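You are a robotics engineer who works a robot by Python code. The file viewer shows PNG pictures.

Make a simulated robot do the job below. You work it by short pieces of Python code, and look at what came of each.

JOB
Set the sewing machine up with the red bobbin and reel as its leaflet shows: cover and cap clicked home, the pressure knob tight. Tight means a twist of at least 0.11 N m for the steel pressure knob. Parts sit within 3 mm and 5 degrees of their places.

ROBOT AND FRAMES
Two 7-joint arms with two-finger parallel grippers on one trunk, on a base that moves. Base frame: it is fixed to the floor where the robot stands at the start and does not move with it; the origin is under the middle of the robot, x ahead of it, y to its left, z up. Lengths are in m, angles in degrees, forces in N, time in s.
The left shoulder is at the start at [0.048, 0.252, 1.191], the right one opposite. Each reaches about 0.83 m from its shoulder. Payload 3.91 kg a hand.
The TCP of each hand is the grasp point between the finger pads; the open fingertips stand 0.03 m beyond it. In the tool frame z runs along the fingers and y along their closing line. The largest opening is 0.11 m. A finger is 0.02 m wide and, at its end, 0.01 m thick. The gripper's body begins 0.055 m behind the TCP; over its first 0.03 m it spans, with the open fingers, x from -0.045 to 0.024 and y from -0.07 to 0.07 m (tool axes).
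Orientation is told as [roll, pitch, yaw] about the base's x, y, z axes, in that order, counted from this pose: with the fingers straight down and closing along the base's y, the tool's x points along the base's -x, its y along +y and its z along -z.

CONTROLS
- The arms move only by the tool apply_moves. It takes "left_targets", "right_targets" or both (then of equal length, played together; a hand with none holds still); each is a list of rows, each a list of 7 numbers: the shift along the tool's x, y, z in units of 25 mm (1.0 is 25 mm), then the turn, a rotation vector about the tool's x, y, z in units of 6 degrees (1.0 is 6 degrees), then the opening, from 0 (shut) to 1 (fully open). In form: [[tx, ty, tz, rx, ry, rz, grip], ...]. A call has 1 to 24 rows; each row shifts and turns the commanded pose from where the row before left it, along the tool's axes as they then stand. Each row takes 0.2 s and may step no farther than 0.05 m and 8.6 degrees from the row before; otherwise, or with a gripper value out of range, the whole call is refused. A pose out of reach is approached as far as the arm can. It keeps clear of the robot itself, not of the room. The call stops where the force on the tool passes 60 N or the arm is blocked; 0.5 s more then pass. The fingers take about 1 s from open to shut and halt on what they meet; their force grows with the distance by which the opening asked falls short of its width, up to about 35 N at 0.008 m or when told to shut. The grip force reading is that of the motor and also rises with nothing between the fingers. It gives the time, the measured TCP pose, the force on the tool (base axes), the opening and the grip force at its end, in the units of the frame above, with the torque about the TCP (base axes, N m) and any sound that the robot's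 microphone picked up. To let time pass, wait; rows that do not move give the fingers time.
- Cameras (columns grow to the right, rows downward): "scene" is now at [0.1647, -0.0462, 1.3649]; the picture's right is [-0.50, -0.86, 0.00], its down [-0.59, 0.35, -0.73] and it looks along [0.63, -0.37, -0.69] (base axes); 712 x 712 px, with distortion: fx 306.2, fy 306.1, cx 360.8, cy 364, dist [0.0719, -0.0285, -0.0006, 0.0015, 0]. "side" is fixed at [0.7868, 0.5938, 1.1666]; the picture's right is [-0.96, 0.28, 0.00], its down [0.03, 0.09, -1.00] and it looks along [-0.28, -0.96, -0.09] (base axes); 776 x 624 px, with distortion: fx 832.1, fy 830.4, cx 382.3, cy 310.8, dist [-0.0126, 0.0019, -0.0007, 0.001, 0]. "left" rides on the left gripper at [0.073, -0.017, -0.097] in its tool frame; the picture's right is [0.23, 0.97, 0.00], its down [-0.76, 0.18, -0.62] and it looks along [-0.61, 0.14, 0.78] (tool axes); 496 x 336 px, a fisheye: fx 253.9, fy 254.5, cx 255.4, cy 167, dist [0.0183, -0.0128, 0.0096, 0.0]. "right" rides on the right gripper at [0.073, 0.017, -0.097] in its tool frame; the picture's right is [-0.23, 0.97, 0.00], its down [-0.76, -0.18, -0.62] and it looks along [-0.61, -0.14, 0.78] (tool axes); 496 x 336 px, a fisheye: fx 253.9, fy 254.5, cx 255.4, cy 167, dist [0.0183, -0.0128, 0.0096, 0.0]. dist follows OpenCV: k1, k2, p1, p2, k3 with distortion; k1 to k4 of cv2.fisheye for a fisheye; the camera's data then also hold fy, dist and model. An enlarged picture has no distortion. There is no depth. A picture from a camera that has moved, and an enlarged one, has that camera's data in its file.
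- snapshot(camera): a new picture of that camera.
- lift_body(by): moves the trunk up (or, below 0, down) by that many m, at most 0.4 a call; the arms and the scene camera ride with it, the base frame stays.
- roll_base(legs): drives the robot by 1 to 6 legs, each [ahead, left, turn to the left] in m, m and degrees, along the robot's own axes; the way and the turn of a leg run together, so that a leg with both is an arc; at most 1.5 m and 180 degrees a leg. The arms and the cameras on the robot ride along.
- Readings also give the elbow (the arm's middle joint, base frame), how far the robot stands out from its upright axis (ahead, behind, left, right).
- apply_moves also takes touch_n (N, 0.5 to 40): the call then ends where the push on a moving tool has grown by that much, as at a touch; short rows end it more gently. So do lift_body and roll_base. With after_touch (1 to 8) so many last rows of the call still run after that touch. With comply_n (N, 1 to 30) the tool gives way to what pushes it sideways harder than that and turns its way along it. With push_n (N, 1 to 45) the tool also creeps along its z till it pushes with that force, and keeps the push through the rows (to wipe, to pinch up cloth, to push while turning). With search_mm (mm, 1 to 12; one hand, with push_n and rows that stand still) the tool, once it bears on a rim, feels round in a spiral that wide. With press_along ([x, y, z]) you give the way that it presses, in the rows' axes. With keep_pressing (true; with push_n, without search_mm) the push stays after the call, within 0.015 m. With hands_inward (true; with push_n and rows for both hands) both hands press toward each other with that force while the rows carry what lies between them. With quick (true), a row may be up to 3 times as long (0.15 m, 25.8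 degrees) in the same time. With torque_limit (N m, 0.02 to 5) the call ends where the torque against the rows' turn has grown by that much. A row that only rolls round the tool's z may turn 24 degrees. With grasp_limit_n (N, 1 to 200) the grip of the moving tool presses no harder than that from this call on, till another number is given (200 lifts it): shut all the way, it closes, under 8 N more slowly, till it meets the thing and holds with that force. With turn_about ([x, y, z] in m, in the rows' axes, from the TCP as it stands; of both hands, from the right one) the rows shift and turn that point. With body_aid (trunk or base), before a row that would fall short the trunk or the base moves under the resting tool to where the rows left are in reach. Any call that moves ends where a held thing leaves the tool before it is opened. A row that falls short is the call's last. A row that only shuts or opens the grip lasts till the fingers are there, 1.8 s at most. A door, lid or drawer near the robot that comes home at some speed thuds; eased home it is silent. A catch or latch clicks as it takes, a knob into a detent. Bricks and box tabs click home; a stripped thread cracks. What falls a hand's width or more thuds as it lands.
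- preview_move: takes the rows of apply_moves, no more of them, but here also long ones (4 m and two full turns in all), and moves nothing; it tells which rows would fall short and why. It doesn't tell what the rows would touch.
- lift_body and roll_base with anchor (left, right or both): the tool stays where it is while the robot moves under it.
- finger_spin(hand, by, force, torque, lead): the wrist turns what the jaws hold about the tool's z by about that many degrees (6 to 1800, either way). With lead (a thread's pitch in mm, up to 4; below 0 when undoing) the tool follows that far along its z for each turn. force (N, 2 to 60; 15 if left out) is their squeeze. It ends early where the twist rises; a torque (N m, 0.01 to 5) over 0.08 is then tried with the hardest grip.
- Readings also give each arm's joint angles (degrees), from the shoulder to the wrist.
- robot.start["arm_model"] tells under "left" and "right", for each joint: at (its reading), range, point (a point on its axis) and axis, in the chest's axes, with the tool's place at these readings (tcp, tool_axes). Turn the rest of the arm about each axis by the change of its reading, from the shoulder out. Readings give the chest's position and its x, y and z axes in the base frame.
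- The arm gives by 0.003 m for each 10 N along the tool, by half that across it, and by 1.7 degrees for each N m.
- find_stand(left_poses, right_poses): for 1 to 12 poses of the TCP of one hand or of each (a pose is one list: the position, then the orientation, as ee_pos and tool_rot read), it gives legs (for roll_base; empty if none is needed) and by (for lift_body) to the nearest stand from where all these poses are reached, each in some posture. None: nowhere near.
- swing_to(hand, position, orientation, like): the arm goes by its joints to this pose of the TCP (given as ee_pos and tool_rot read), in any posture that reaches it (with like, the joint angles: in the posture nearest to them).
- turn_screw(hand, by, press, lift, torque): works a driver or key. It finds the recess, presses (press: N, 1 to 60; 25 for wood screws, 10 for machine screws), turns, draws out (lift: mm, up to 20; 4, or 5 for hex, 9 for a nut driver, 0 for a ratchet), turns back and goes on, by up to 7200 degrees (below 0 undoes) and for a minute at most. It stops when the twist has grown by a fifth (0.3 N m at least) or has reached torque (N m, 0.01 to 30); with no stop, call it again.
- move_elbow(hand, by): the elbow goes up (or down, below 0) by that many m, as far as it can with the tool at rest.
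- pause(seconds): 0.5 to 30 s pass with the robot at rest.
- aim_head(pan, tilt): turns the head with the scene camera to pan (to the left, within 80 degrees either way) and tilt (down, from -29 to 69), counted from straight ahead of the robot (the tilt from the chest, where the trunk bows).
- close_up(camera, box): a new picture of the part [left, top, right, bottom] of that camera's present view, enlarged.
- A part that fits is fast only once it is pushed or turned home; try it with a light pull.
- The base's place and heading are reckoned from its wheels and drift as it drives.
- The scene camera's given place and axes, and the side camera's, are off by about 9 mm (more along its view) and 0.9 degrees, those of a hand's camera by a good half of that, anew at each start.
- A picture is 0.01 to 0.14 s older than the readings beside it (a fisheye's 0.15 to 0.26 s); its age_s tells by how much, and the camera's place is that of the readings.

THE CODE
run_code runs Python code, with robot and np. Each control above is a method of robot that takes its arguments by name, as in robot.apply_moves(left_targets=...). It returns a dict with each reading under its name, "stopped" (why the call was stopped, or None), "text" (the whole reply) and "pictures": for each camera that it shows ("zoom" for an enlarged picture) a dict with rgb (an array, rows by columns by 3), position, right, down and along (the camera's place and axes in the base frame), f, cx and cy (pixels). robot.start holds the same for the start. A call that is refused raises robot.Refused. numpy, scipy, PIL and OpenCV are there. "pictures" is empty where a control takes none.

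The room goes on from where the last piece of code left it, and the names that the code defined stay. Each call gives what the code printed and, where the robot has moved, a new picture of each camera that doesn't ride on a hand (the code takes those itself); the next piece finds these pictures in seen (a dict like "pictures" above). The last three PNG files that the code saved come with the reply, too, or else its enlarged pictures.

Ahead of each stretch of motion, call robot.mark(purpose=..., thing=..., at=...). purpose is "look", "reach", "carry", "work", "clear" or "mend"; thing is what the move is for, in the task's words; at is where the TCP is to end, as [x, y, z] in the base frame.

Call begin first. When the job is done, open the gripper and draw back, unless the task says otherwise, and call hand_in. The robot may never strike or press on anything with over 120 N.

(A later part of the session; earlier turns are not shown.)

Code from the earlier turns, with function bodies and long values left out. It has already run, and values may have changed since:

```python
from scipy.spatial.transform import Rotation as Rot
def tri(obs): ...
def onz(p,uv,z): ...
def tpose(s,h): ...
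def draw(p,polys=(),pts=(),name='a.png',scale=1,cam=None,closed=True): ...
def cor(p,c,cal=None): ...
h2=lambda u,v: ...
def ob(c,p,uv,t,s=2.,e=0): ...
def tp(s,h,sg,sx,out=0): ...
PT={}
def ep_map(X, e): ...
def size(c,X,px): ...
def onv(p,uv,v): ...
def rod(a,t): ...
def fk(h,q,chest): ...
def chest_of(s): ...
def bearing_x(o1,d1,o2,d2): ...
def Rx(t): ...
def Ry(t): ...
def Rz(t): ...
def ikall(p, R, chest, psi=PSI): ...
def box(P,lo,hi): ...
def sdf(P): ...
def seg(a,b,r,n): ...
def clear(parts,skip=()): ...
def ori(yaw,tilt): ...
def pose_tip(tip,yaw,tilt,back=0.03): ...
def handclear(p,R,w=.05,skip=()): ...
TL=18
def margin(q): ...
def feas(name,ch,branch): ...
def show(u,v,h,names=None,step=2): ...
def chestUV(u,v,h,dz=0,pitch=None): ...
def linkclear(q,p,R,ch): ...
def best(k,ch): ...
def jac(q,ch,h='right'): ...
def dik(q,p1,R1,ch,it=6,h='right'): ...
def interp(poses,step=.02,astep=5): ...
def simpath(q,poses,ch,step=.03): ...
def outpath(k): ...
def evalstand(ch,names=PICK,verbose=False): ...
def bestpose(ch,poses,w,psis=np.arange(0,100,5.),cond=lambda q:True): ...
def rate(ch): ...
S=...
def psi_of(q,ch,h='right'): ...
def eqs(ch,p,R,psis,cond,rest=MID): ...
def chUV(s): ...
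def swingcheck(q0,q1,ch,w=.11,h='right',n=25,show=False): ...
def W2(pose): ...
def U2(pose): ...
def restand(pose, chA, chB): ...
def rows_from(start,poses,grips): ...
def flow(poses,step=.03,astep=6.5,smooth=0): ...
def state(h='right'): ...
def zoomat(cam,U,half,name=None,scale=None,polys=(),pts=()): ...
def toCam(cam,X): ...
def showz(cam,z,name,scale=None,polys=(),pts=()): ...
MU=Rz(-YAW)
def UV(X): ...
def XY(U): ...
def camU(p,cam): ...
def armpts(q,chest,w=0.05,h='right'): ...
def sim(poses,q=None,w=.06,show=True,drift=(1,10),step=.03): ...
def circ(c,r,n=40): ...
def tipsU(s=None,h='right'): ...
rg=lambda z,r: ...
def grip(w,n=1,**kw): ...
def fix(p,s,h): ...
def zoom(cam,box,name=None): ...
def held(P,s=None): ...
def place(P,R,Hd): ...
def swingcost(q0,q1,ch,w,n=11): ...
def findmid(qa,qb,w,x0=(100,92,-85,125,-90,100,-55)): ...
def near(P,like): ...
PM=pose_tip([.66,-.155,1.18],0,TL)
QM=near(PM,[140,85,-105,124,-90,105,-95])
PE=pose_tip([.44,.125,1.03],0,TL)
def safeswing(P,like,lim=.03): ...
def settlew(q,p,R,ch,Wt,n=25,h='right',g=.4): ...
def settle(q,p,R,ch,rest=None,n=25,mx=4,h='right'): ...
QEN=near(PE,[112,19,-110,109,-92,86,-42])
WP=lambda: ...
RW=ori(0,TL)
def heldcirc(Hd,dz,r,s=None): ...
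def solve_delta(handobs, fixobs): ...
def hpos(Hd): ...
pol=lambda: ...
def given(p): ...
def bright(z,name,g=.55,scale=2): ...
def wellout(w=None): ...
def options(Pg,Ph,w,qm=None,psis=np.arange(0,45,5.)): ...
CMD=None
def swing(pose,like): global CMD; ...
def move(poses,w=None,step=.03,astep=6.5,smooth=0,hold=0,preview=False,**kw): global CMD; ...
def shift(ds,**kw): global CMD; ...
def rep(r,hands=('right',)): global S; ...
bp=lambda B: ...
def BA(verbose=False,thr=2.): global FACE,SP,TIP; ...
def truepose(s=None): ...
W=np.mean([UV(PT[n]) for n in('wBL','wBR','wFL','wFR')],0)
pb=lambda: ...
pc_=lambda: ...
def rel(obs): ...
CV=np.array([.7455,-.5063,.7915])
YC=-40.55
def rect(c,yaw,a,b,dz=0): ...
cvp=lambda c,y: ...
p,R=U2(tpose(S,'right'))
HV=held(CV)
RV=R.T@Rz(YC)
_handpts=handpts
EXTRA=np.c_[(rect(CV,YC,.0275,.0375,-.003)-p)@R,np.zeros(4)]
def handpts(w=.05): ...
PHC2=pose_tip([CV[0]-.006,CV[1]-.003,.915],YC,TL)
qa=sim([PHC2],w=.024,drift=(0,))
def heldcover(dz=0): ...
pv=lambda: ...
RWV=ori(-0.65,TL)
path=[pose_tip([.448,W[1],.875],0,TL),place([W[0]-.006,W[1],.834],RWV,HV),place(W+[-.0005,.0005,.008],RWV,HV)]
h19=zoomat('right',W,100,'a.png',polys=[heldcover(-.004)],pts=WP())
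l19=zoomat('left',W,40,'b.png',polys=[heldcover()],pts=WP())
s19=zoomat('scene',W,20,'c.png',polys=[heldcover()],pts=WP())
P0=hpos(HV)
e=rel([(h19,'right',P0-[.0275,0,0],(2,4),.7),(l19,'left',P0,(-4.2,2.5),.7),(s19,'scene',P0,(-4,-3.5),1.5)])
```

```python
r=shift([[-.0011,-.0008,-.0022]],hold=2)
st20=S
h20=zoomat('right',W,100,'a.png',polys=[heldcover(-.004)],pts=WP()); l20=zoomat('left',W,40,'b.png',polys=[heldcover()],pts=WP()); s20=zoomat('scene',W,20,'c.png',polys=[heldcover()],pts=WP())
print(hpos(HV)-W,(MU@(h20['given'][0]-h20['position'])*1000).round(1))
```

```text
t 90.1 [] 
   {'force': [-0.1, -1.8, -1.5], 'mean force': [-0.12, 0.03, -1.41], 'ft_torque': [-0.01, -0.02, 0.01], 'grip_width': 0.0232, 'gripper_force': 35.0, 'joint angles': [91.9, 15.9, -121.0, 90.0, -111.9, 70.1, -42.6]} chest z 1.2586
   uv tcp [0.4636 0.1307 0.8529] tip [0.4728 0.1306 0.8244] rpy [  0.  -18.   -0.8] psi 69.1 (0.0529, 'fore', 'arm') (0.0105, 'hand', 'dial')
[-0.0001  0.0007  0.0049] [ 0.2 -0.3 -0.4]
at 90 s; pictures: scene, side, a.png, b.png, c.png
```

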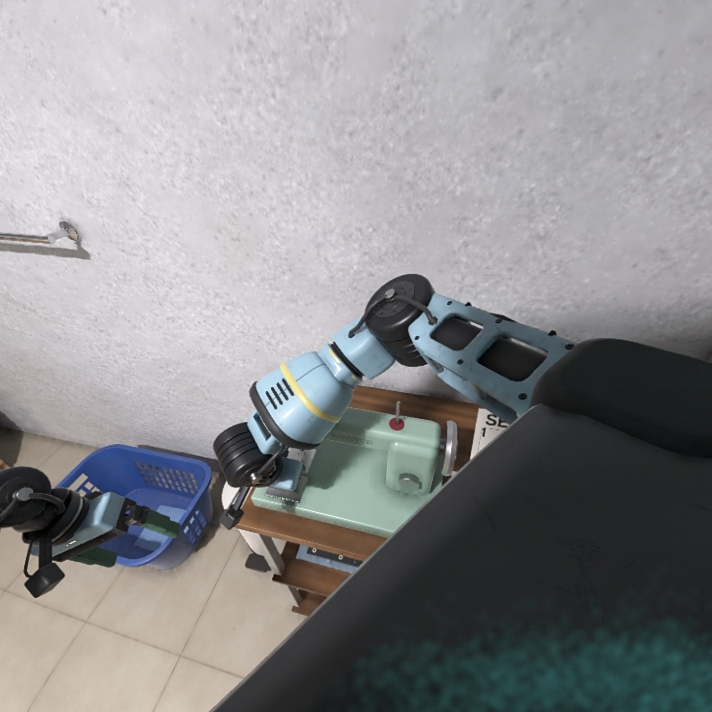

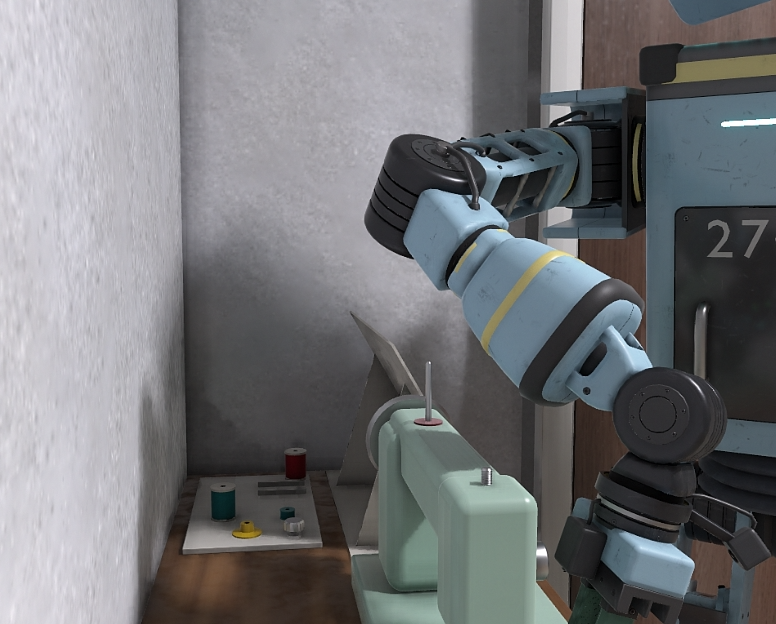

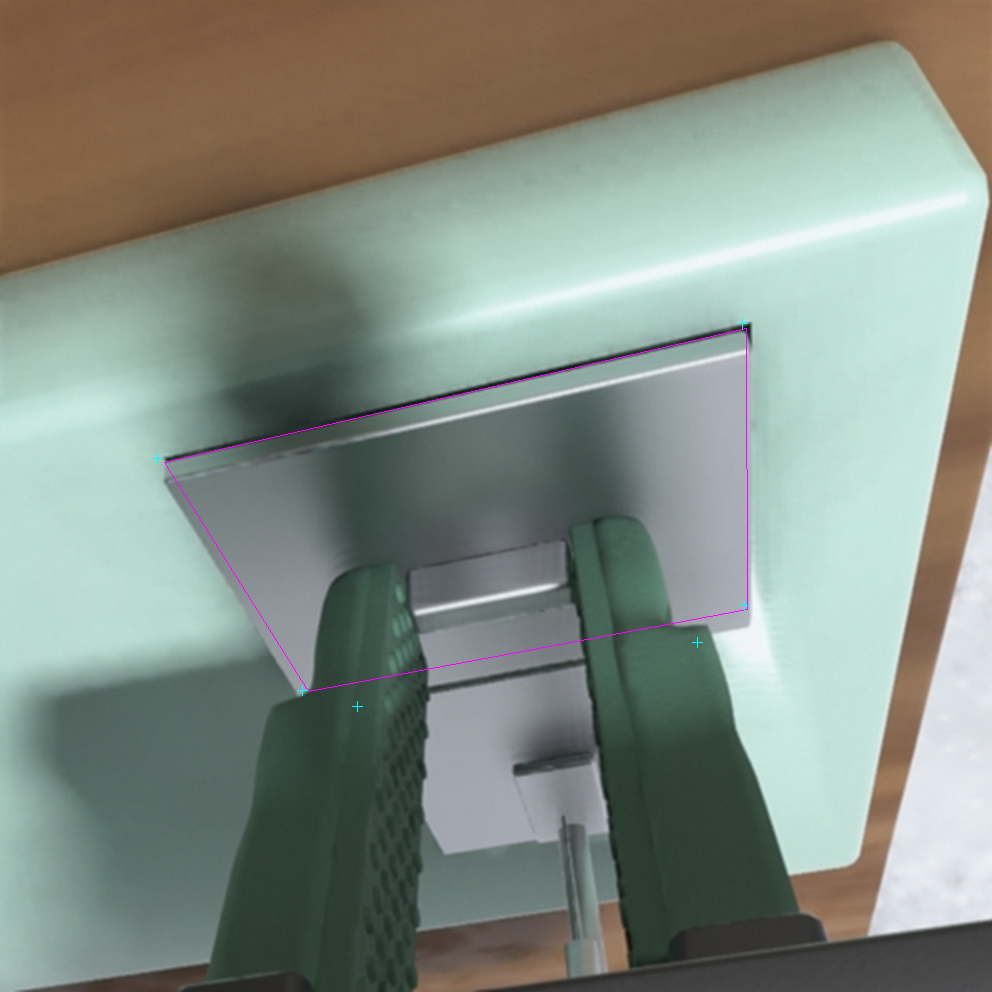

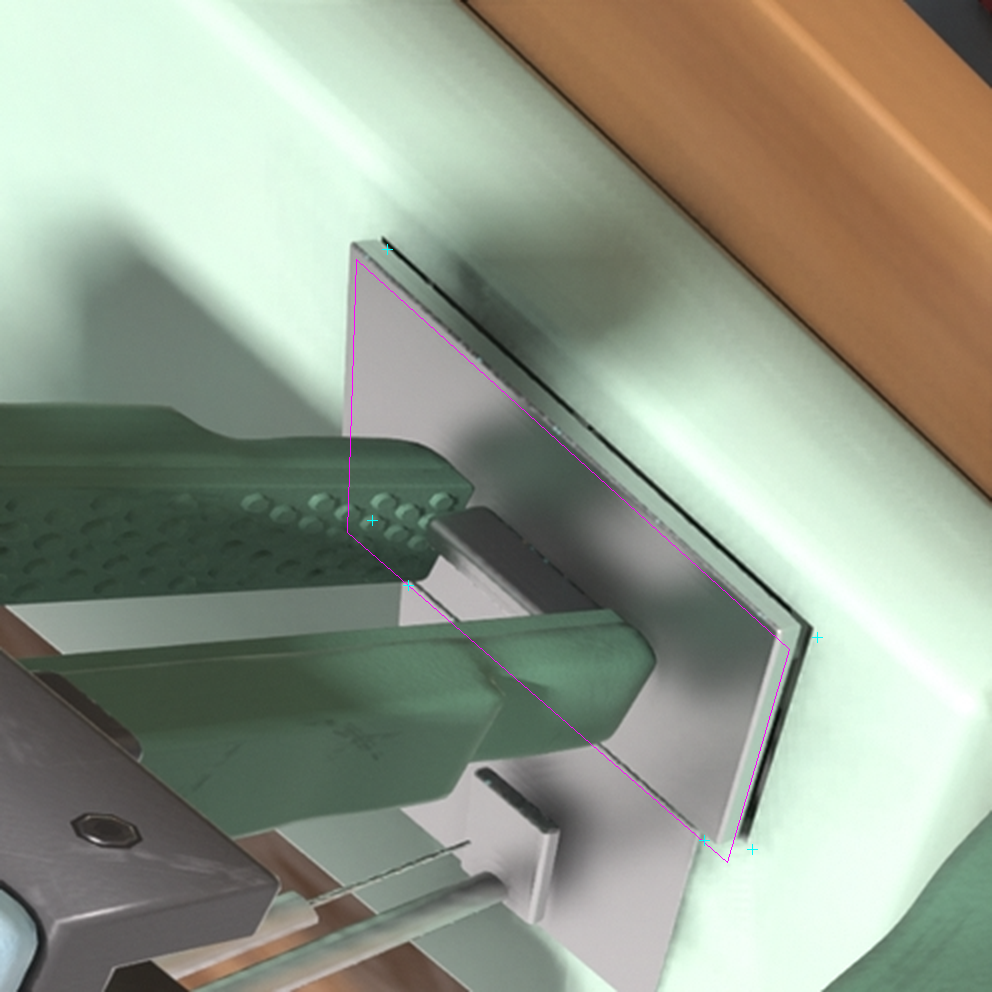

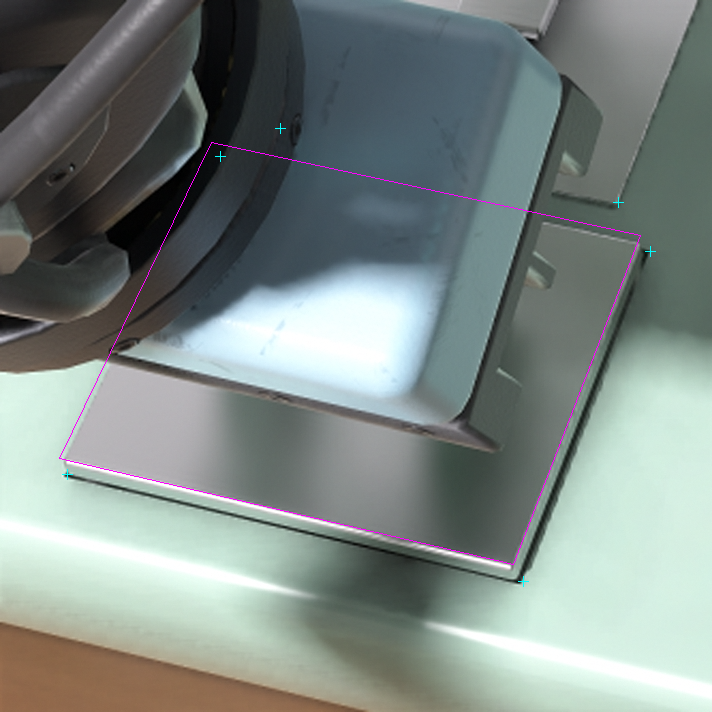

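```python
P0=hpos(HV)
e=rel([(h20,'right',P0-[.0275,0,0],(-3.7,.3),.7),(l20,'left',P0,(-2,-3),.7),(s20,'scene',P0,(3,4.3),1.5)])
d=P0+e-W; print('cover - recess mm',(d*1000).round(2))
assert np.abs(d[:2]).max()<.001
r=shift([[-d[0],-d[1],-.0005]]+[[0,0,-.001]]*7,touch_n=4)
h21=zoomat('right',W,100,'a.png',pts=WP()); l21=zoomat('left',W,40,'b.png'); s21=zoomat('scene',W,20,'c.png')
print(hpos(HV)-W,(MU@(h21['given'][0]-h21['position'])*1000).round(1))
```

```text
delta mm [-0.45 -0.81  0.09] +- [0.2  0.13 0.22] res [ 0.1 -1.  -0.5  0.3  0.4 -0.6]
cover - recess mm [-0.53 -0.15  4.96]
t 91.7 ["stopped in row 5 (right hand): the force on the tool changed by as much as was asked; the commanded pose now lies on the row's line, as far along as the tool got"] STOP
   {'force': [1.1, 0.6, -1.4], 'ft_torque': [0.03, 0.02, 0.0], 'grip_width': 0.0232, 'gripper_force': 34.6, 'joint angles': [91.8, 15.9, -121.0, 89.9, -111.9, 70.0, -42.7]} chest z 1.2586
   uv tcp [0.4632 0.1299 0.8512] tip [0.4724 0.1298 0.8227] rpy [  0.  -18.   -0.8] psi 69.1 (0.0522, 'fore', 'arm') (0.0106, 'hand', 'dial')
[-0.0005 -0.0001  0.0032] [0.5 0.1 0.7]
at 92 s; pictures: scene, side, a.png, b.png, c.png
```

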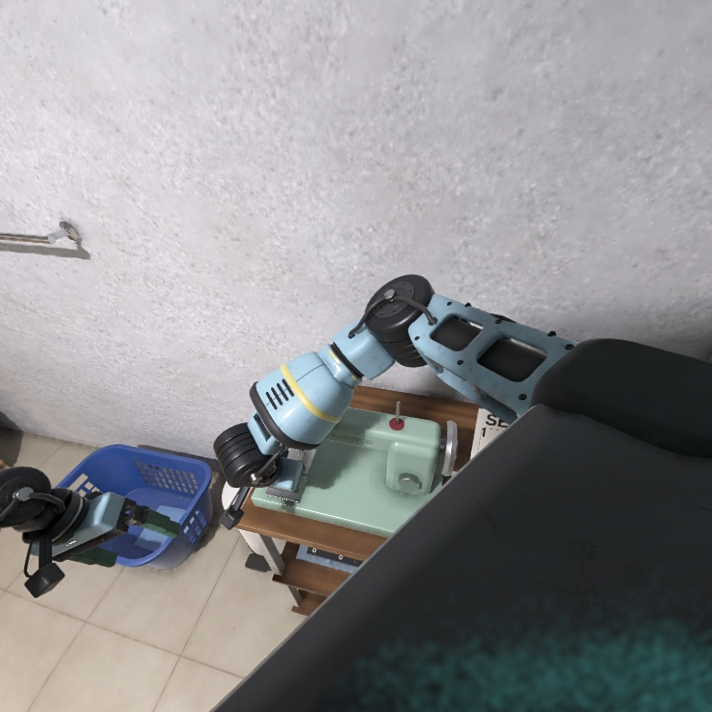

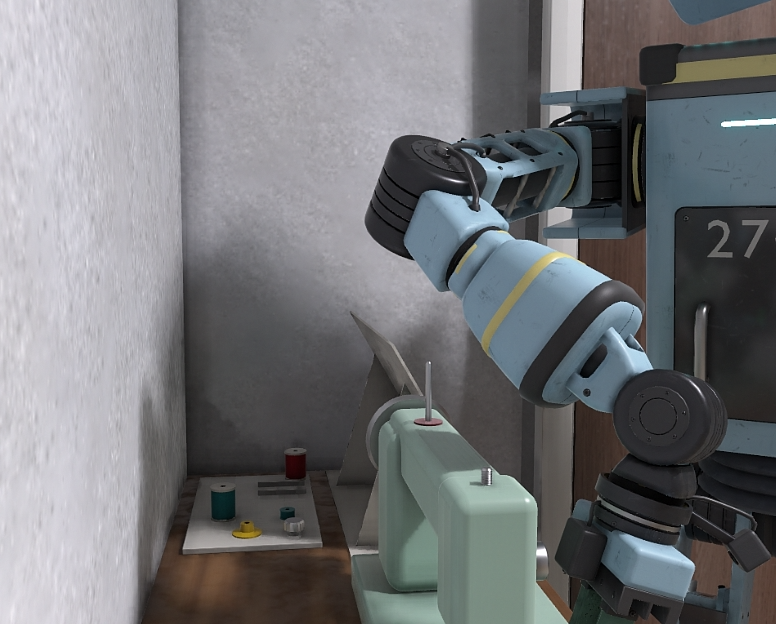

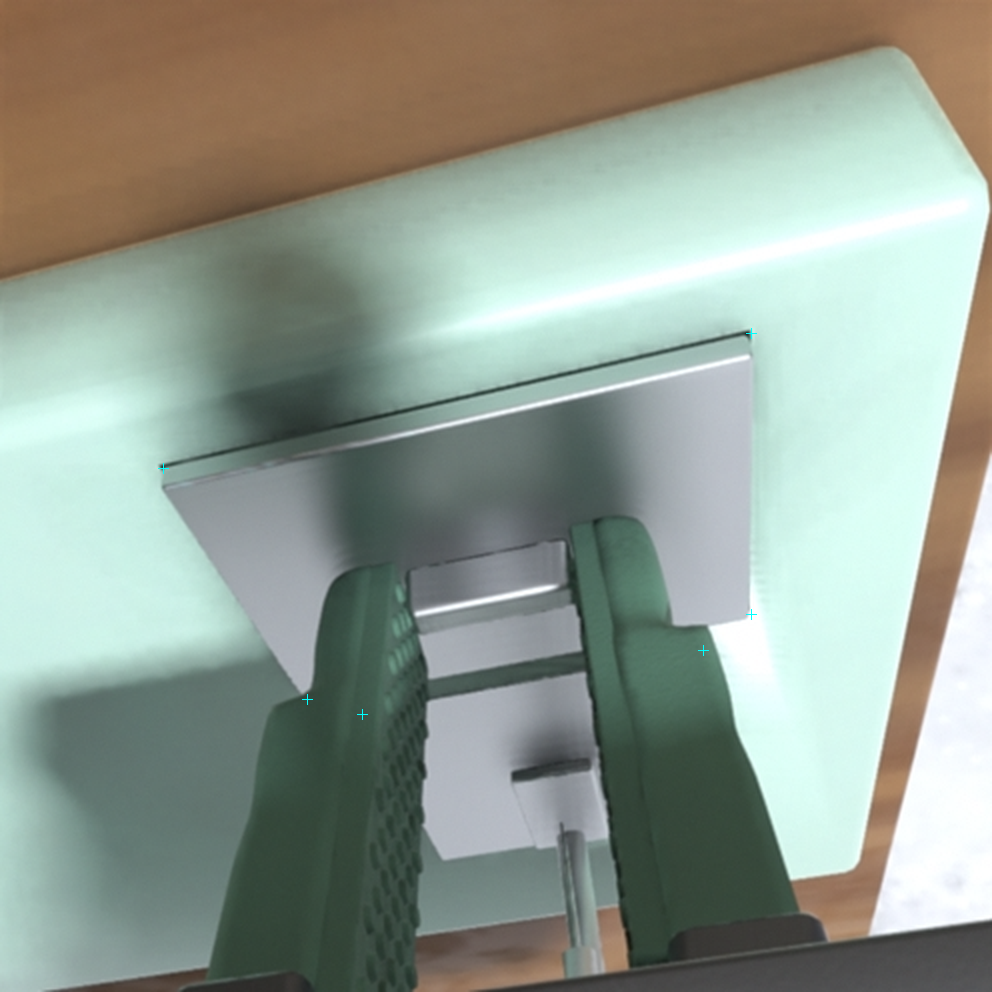

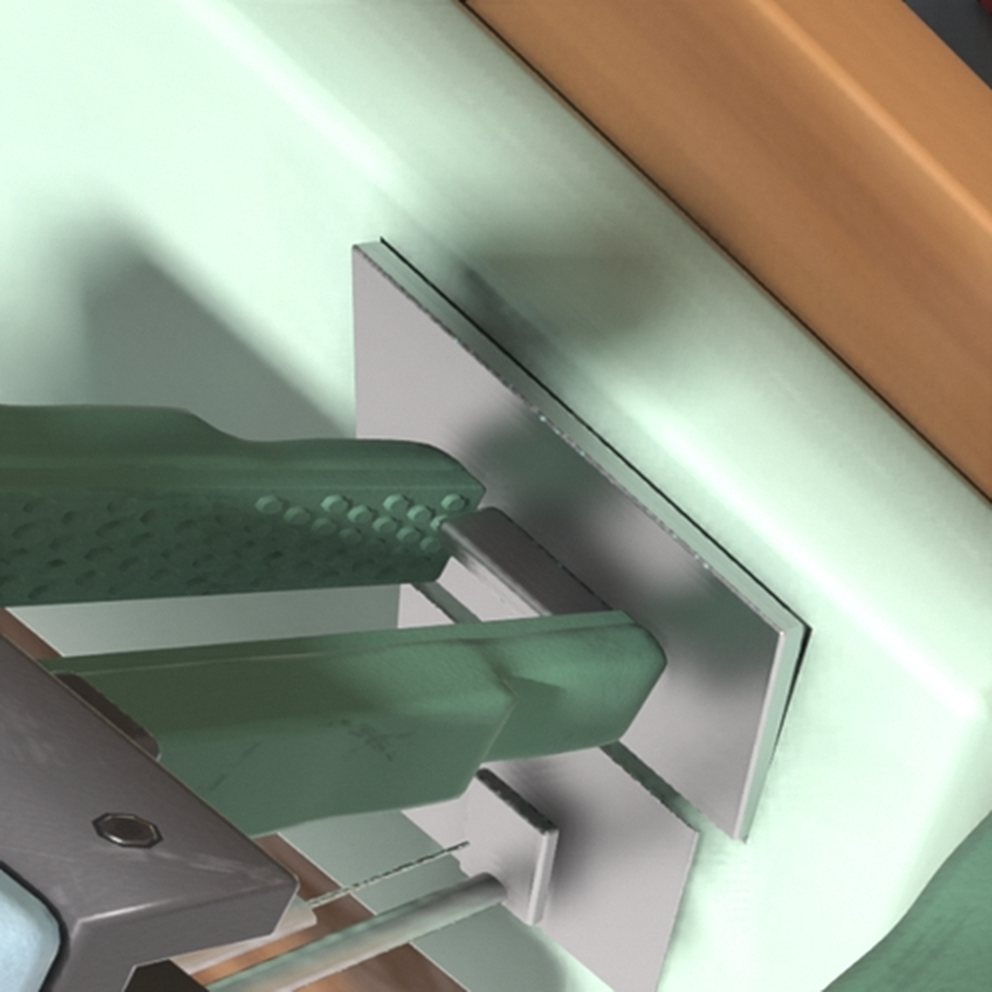

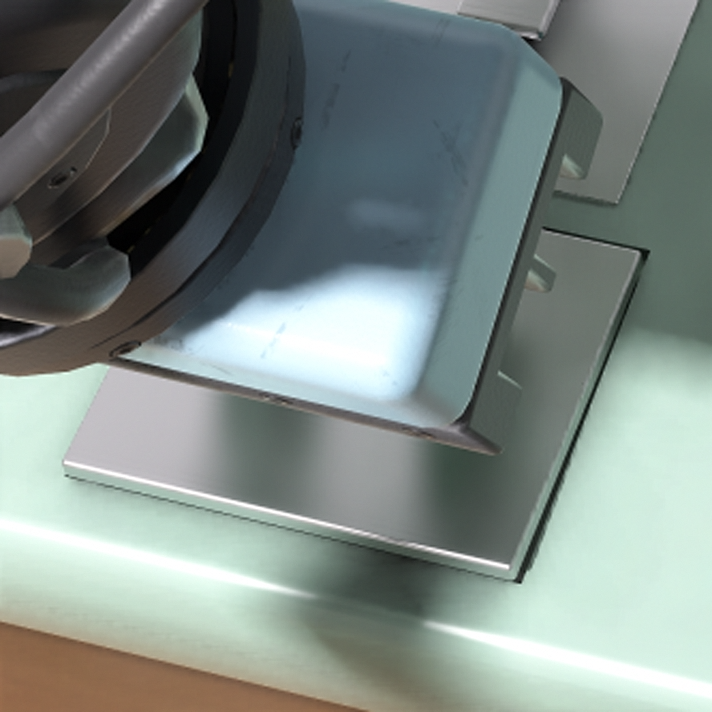

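```python
cs=camU(s21,'scene'); cl=camU(l21,'left')
for n,a,b,a0,b0 in [('FL',(63,463),(783,632),(67,475),(812,628)),('FR',(513,568),(352,247),(522,582),(383,235))]:
    A,e1=tri([(cs,a),(cl,h2(*b))]); B,e2=tri([(cs,a0),(cl,h2(*b0))]); print(n,((A-B)*1000).round(2),e1,e2)
z1_=zoomat('left',UV(PT['wFL'])+[.02,0,0],18,'a.png'); z2_=zoomat('right',UV(PT['wFL']),20,'b.png'); z3_=zoomat('right',UV(PT['wFR']),20,'c.png')
```

```text
FL [-0.31 -0.57  4.43] [0.7 0.7] [0.5 0.5]
FR [0.16 0.87 4.63] [0.5 0.5] [0.8 0.8]
at 92 s; pictures: a.png, b.png, c.png
```

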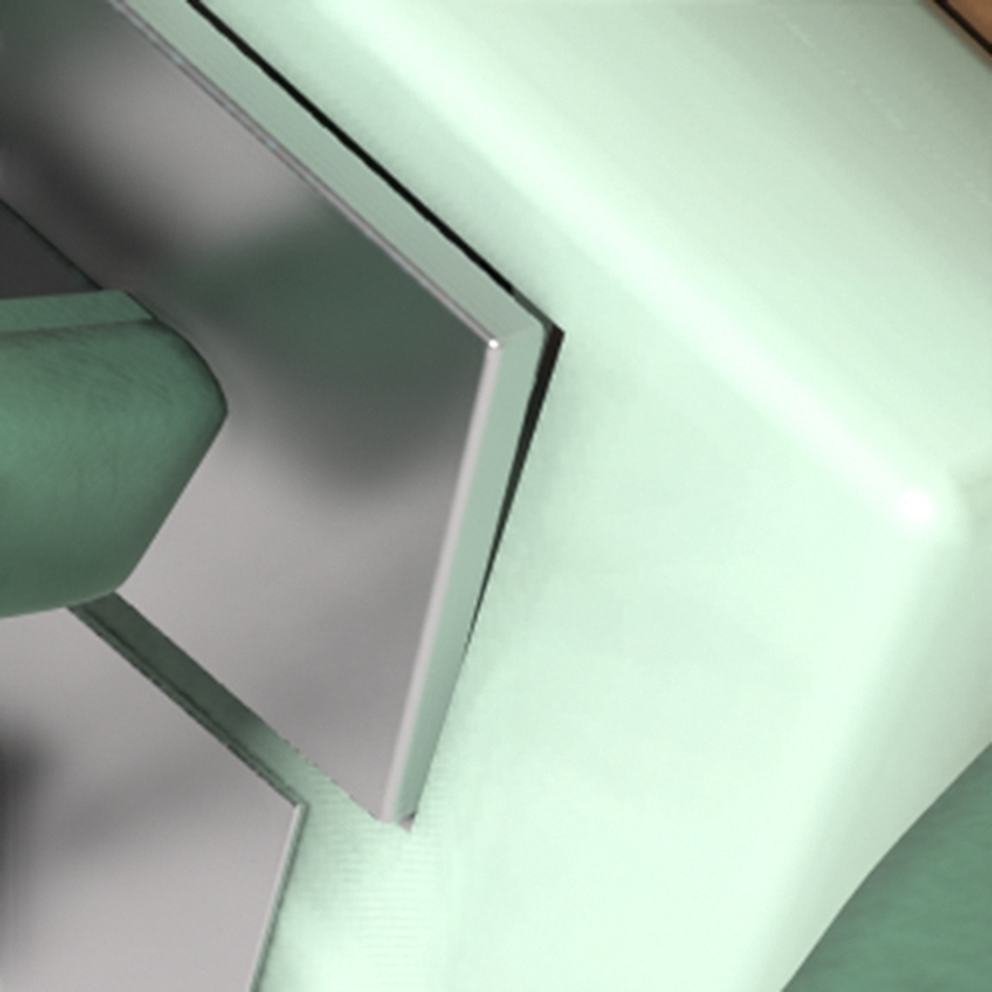

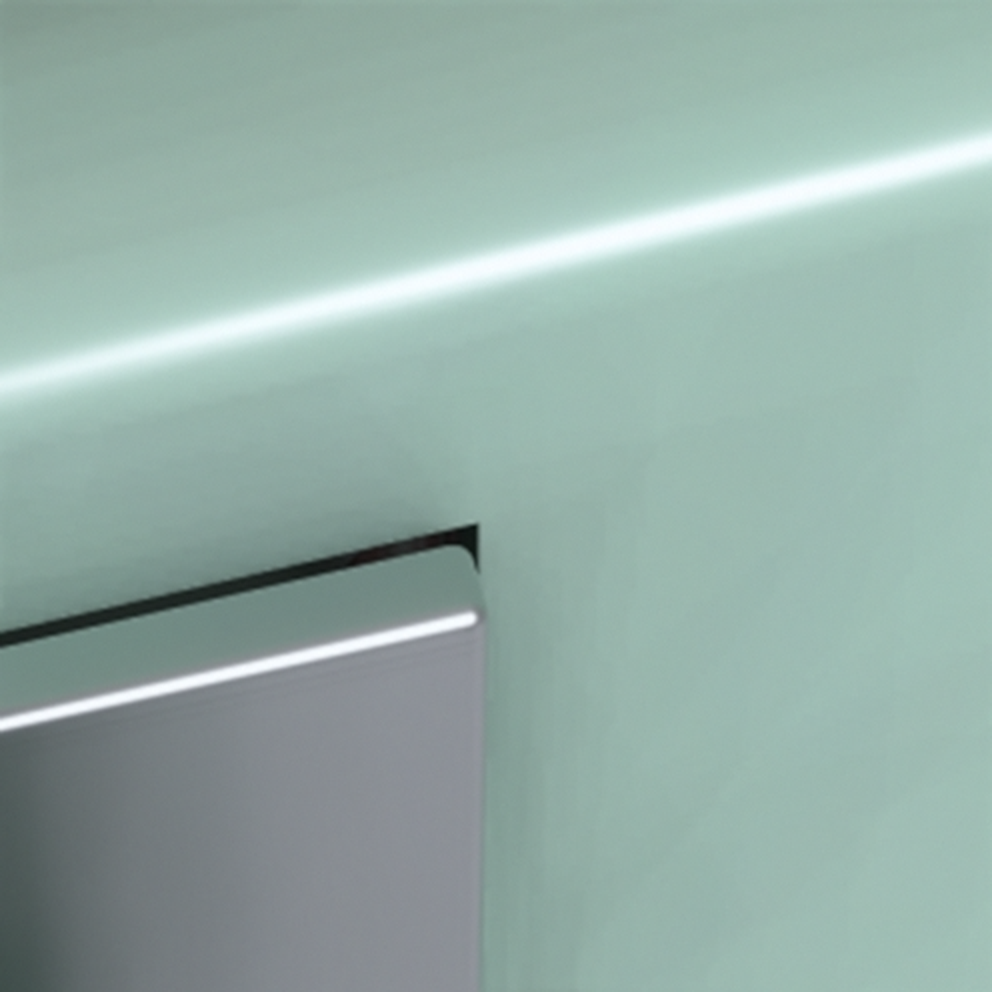

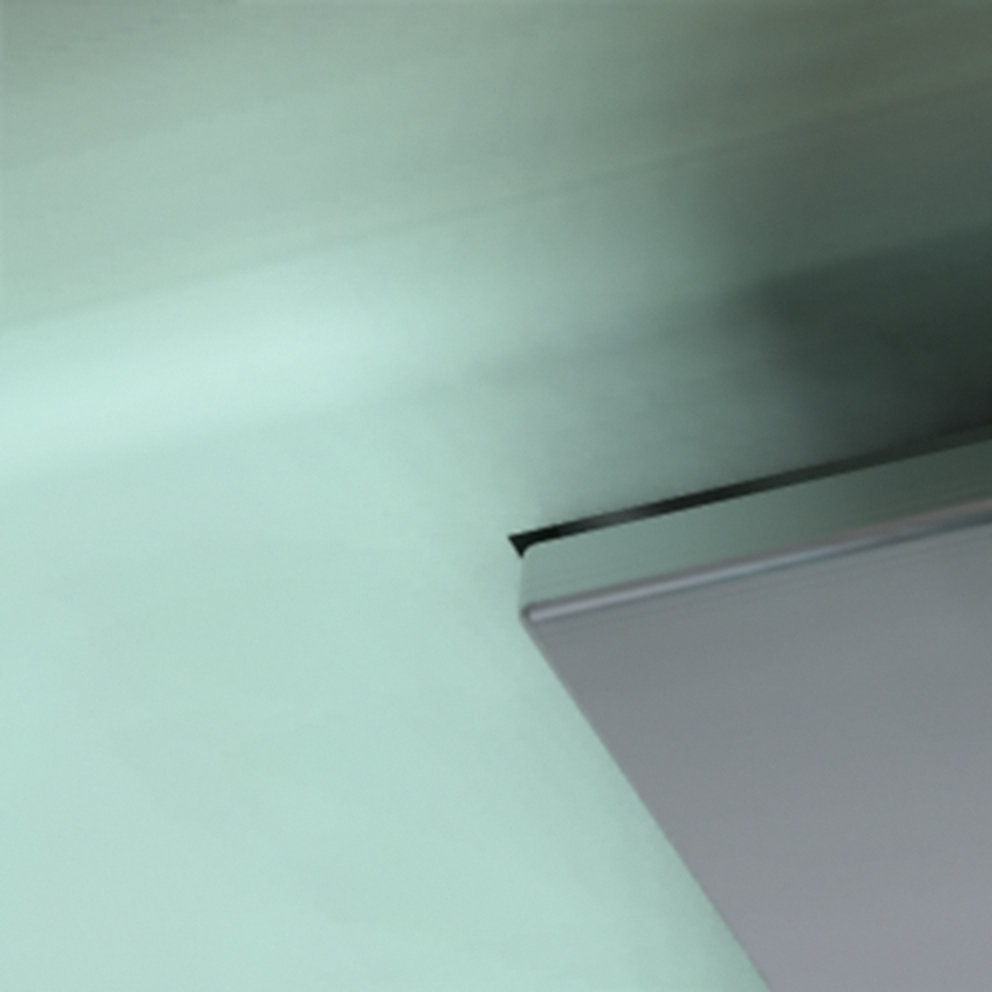

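```python
r=shift([[.0008,0,0],[0,0,0]]+[[0,0,-.001]]*6,touch_n=5)
h21=zoomat('right',W,100,'a.png',pts=WP()); l21=zoomat('left',W,40,'b.png'); s21=zoomat('scene',W,20,'c.png')
print(hpos(HV)-W,(MU@(h21['given'][0]-h21['position'])*1000).round(1))
```

```text
t 93.7 ['heard: snap', "stopped in row 8 (right hand): the force on the tool changed by as much as was asked; the commanded pose now lies on the row's line, as far along as the tool got"] STOP
   {'force': [0.0, -0.7, -4.3], 'ft_torque': [0.01, -0.09, 0.02], 'grip_width': 0.0232, 'gripper_force': 35.1, 'joint angles': [91.4, 15.7, -121.1, 89.4, -112.2, 69.8, -42.7]} chest z 1.2572
   uv tcp [0.4635 0.1298 0.8493] tip [0.4728 0.1296 0.8208] rpy [ -0.1 -18.2  -0.9] psi 69.1 (0.0477, 'fore', 'arm') (0.0112, 'hand', 'dial')
[-0.0001 -0.0003  0.0013] [ 0.2 -0.4 -1.5]
at 94 s; pictures: scene, side, a.png, b.png, c.png
```

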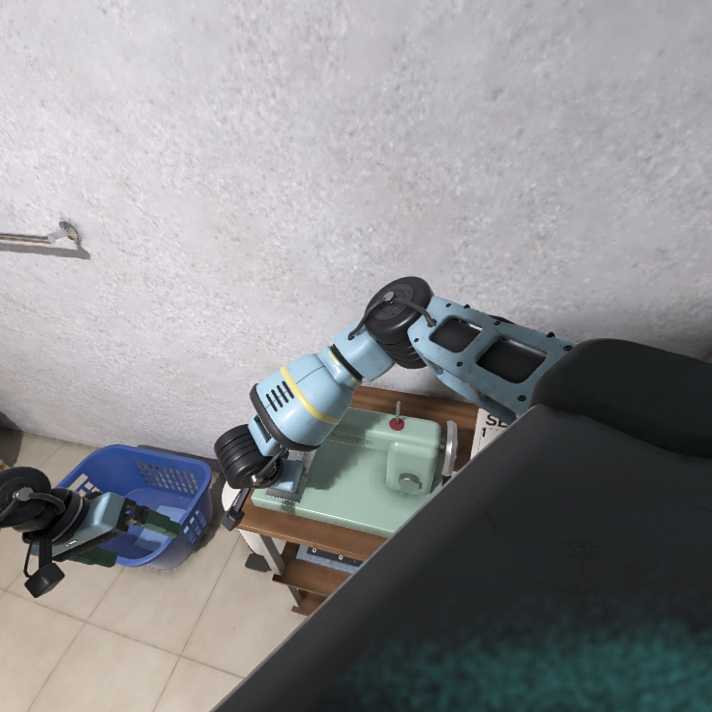

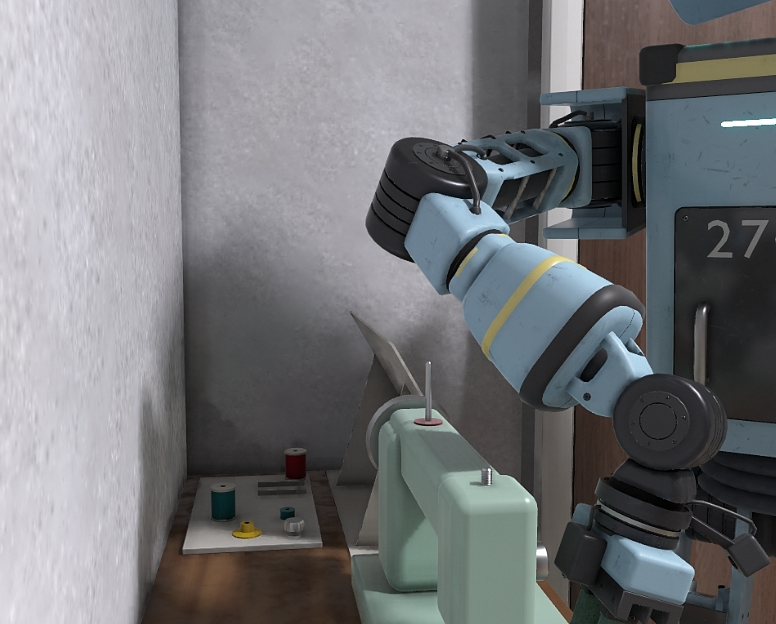

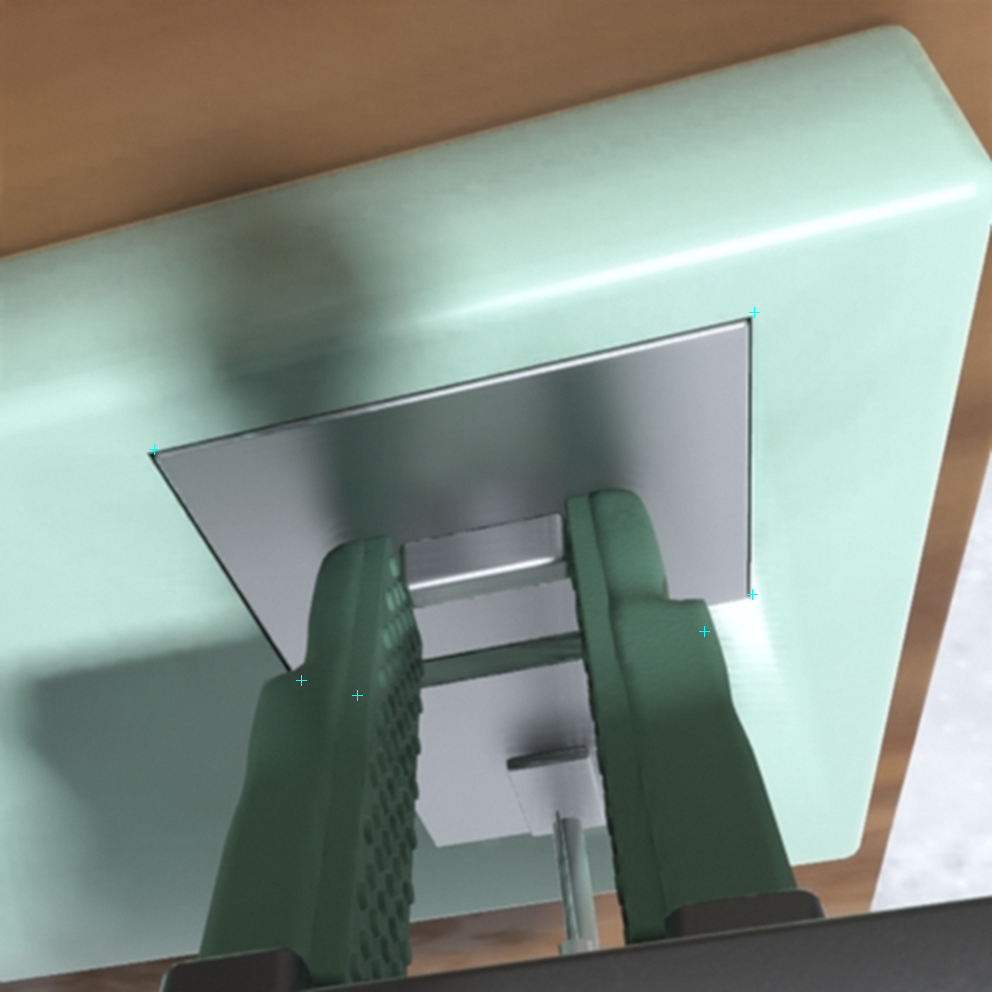

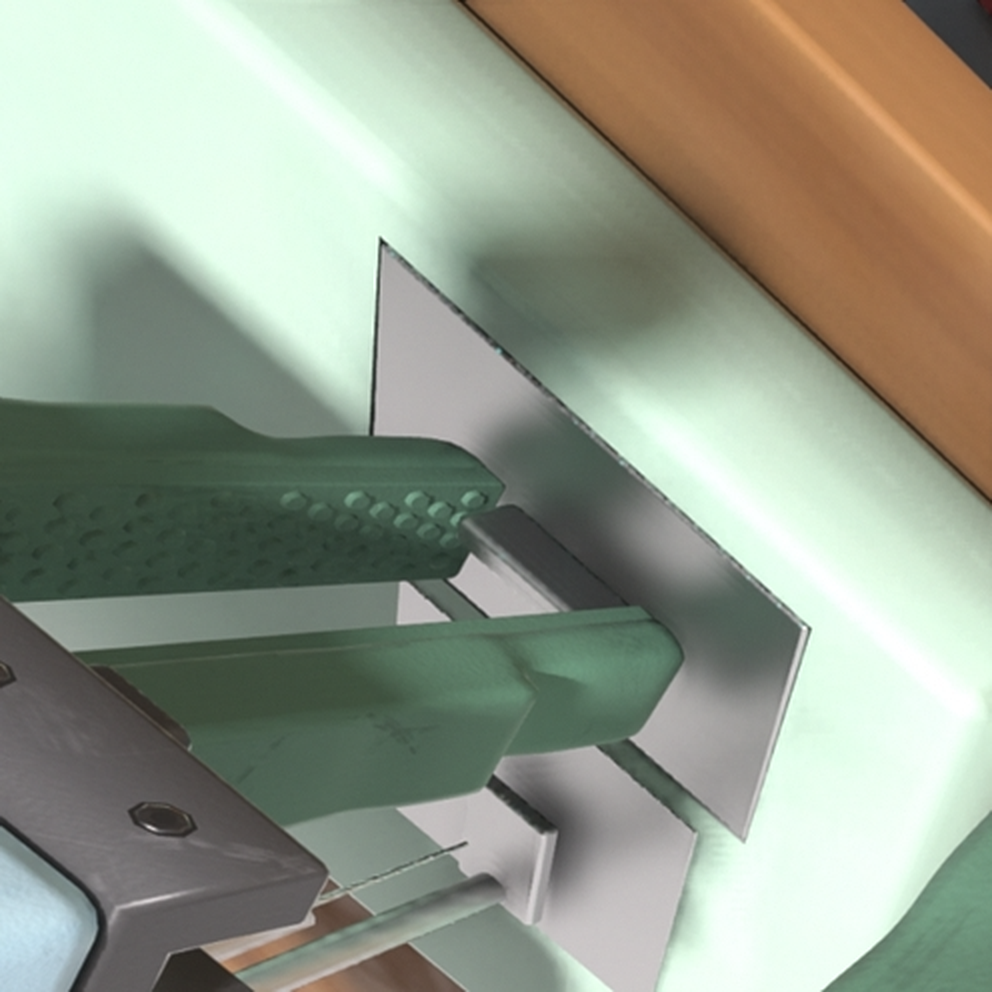

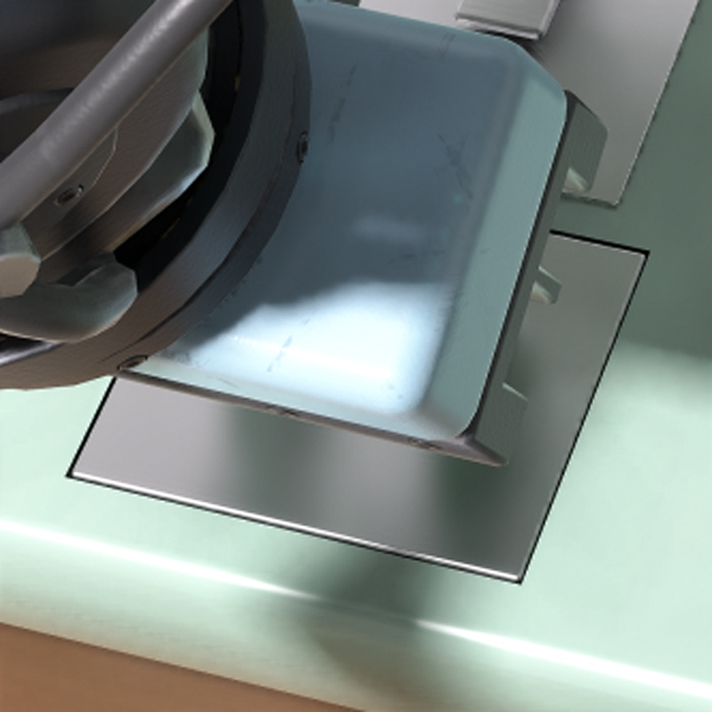

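```python
robot.mark(purpose='work',thing='cover',at=list(S['right_ee_pos']))
rep(robot.pause(seconds=0.5))
EXTRA=np.zeros((0,4)); ch=chUV(S)
RE=UV(PT['reel']); print(RE)
for yw,tl in [(-60,0),(-75,0),(-90,10),(-105,12)]:
    print(yw,tl); options(pose_tip([RE[0],RE[1],.812],yw,tl),pose_tip([RE[0]+.025,RE[1]+.02,.905],yw,tl),.052,psis=np.arange(10,40,8.))
```

```text
t 94.2 [] 
   {'force': [0.3, -2.1, -3.3], 'mean force': [-0.35, -1.03, -2.97], 'ft_torque': [-0.04, -0.05, 0.01], 'grip_width': 0.0232, 'gripper_force': 35.5, 'joint angles': [91.4, 15.7, -121.1, 89.4, -112.2, 69.8, -42.7]} chest z 1.2573
[ 0.6489 -0.5748  0.8315]
-60 0
10.0 [  17.  119.  -88.   96.  -23.   25. -136.] ((-0.0056, 'hand', 'wheel'), np.float64(0.166), np.float64(0.029))  drift 0 [  25.  106. -101.   89.  -19.   18. -143.] psi 6 (0.0324, 'fore', 'side') (0.0329, 'hand', 'side') margin 29 err 0.0
18.0 [  28.  119.  -93.   96.  -38.   29. -124.] ((0.0181, 'hand', 'wheel'), np.float64(0.156), np.float64(0.028))  drift 0 [  37.  107. -108.   89.  -33.   20. -132.] psi 12 (0.0309, 'fore', 'side') (0.0329, 'hand', 'side') margin 30 err 0.0
26.0 [  40.  120.  -97.   96.  -51.   33. -116.] ((0.03, 'elbow', 'side'), np.float64(0.146), np.float64(0.026))  drift 0 [  48.  109. -115.   89.  -45.   22. -123.] psi 17 (0.0298, 'fore', 'side') (0.0329, 'hand', 'side') margin 30 err 0.0
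34.0 [  51.  121. -101.   96.  -61.   38. -110.] ((0.0189, 'elbow', 'side'), np.float64(0.135), np.float64(0.021))  drift 0 [  58.  111. -121.   89.  -55.   25. -116.] psi 23 (0.0214, 'fore', 'side') (0.0329, 'hand', 'side') margin 26 err 0.0
-75 0
10.0 [  17.  119.  -88.   96.  -23.   25. -121.] ((-0.0021, 'hand', 'wheel'), np.float64(0.166), np.float64(0.029))  drift 0 [  25.  106. -101.   89.  -19.   18. -128.] psi 6 (0.0324, 'fore', 'side') (0.027, 'hand', 'strut1') margin 31 err 0.0
18.0 [  28.  119.  -93.   96.  -38.   29. -109.] ((0.0219, 'hand', 'wheel'), np.float64(0.156), np.float64(0.028))  drift 0 [  37.  107. -108.   89.  -33.   20. -117.] psi 12 (0.0309, 'fore', 'side') (0.027, 'hand', 'strut1') margin 30 err 0.0
26.0 [  40.  120.  -97.   96.  -51.   33. -101.] ((0.03, 'elbow', 'side'), np.float64(0.146), np.float64(0.026))  drift 0 [  48.  109. -115.   89.  -45.   22. -108.] psi 17 (0.0298, 'fore', 'side') (0.027, 'hand', 'strut1') margin 30 err 0.0
34.0 [  51.  121. -101.   96.  -61.   38.  -95.] ((0.0189, 'elbow', 'side'), np.float64(0.135), np.float64(0.021))  drift 0 [  58.  111. -121.   89.  -55.   25. -101.] psi 23 (0.0214, 'fore', 'side') (0.027, 'hand', 'strut1') margin 26 err 0.0
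-90 10
10.0 [ 10. 120. -80. 101. -53.  23. -74.] ((0.0189, 'hand', 'strut2'), np.float64(0.158), np.float64(0.033))  drift 0 [  3. 107. -81.  94. -57.  13. -69.] psi 3 (0.0376, 'wrist', 'leaflet') (0.027, 'hand', 'strut1') margin 30 err 0.0
18.0 [ 22. 119. -85. 101. -64.  28. -66.] ((0.033, 'hand', 'wheel'), np.float64(0.149), np.float64(0.031))  drift 0 [ 17. 107. -91.  94. -69.  17. -61.] psi 9 (0.036, 'wrist', 'leaflet') (0.027, 'hand', 'strut1') margin 31 err 0.0
26.0 [ 34. 119. -90. 101. -73.  34. -62.] ((0.0367, 'elbow', 'side'), np.float64(0.14), np.float64(0.026))  drift 0 [  32.  107. -101.   94.  -77.   21.  -57.] psi 15 (0.0342, 'wrist', 'leaflet') (0.027, 'hand', 'strut1') margin 31 err 0.0
34.0 [ 46. 120. -96. 101. -80.  40. -59.] ((0.0267, 'elbow', 'side'), np.float64(0.131), np.float64(0.021))  drift 0 [  45.  108. -109.   94.  -82.   25.  -55.] psi 21 (0.0323, 'wrist', 'leaflet') (0.027, 'hand', 'strut1') margin 30 err 0.0
-105 12
10.0 [  7. 119. -77.  99. -52.  27. -59.] ((0.021, 'hand', 'strut2'), np.float64(0.154), np.float64(0.03))  drift 0 [  0. 106. -78.  92. -58.  18. -54.] psi 4 (0.0479, 'wrist', 'leaflet') (0.0276, 'hand', 'strut1') margin 31 err 0.0
18.0 [ 19. 118. -82.  99. -63.  32. -52.] ((0.033, 'hand', 'strut2'), np.float64(0.146), np.float64(0.029))  drift 0 [ 15. 106. -88.  92. -67.  22. -48.] psi 10 (0.0463, 'wrist', 'leaflet') (0.0276, 'hand', 'strut1') margin 32 err 0.0
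26.0 [ 31. 118. -88.  99. -71.  38. -48.] ((0.0414, 'elbow', 'side'), np.float64(0.137), np.float64(0.025))  drift 0 [ 29. 106. -97.  92. -74.  26. -44.] psi 16 (0.0447, 'wrist', 'leaflet') (0.0276, 'hand', 'strut1') margin 32 err 0.0
34.0 [ 44. 118. -93.  99. -78.  44. -45.] ((0.032, 'elbow', 'side'), np.float64(0.128), np.float64(0.019))  drift 0 [  43.  107. -106.   92.  -79.   30.  -42.] psi 21 (0.0407, 'fore', 'leaflet') (0.0276, 'hand', 'strut1') margin 32 err 0.0
at 94 s; pictures: scene, side
```

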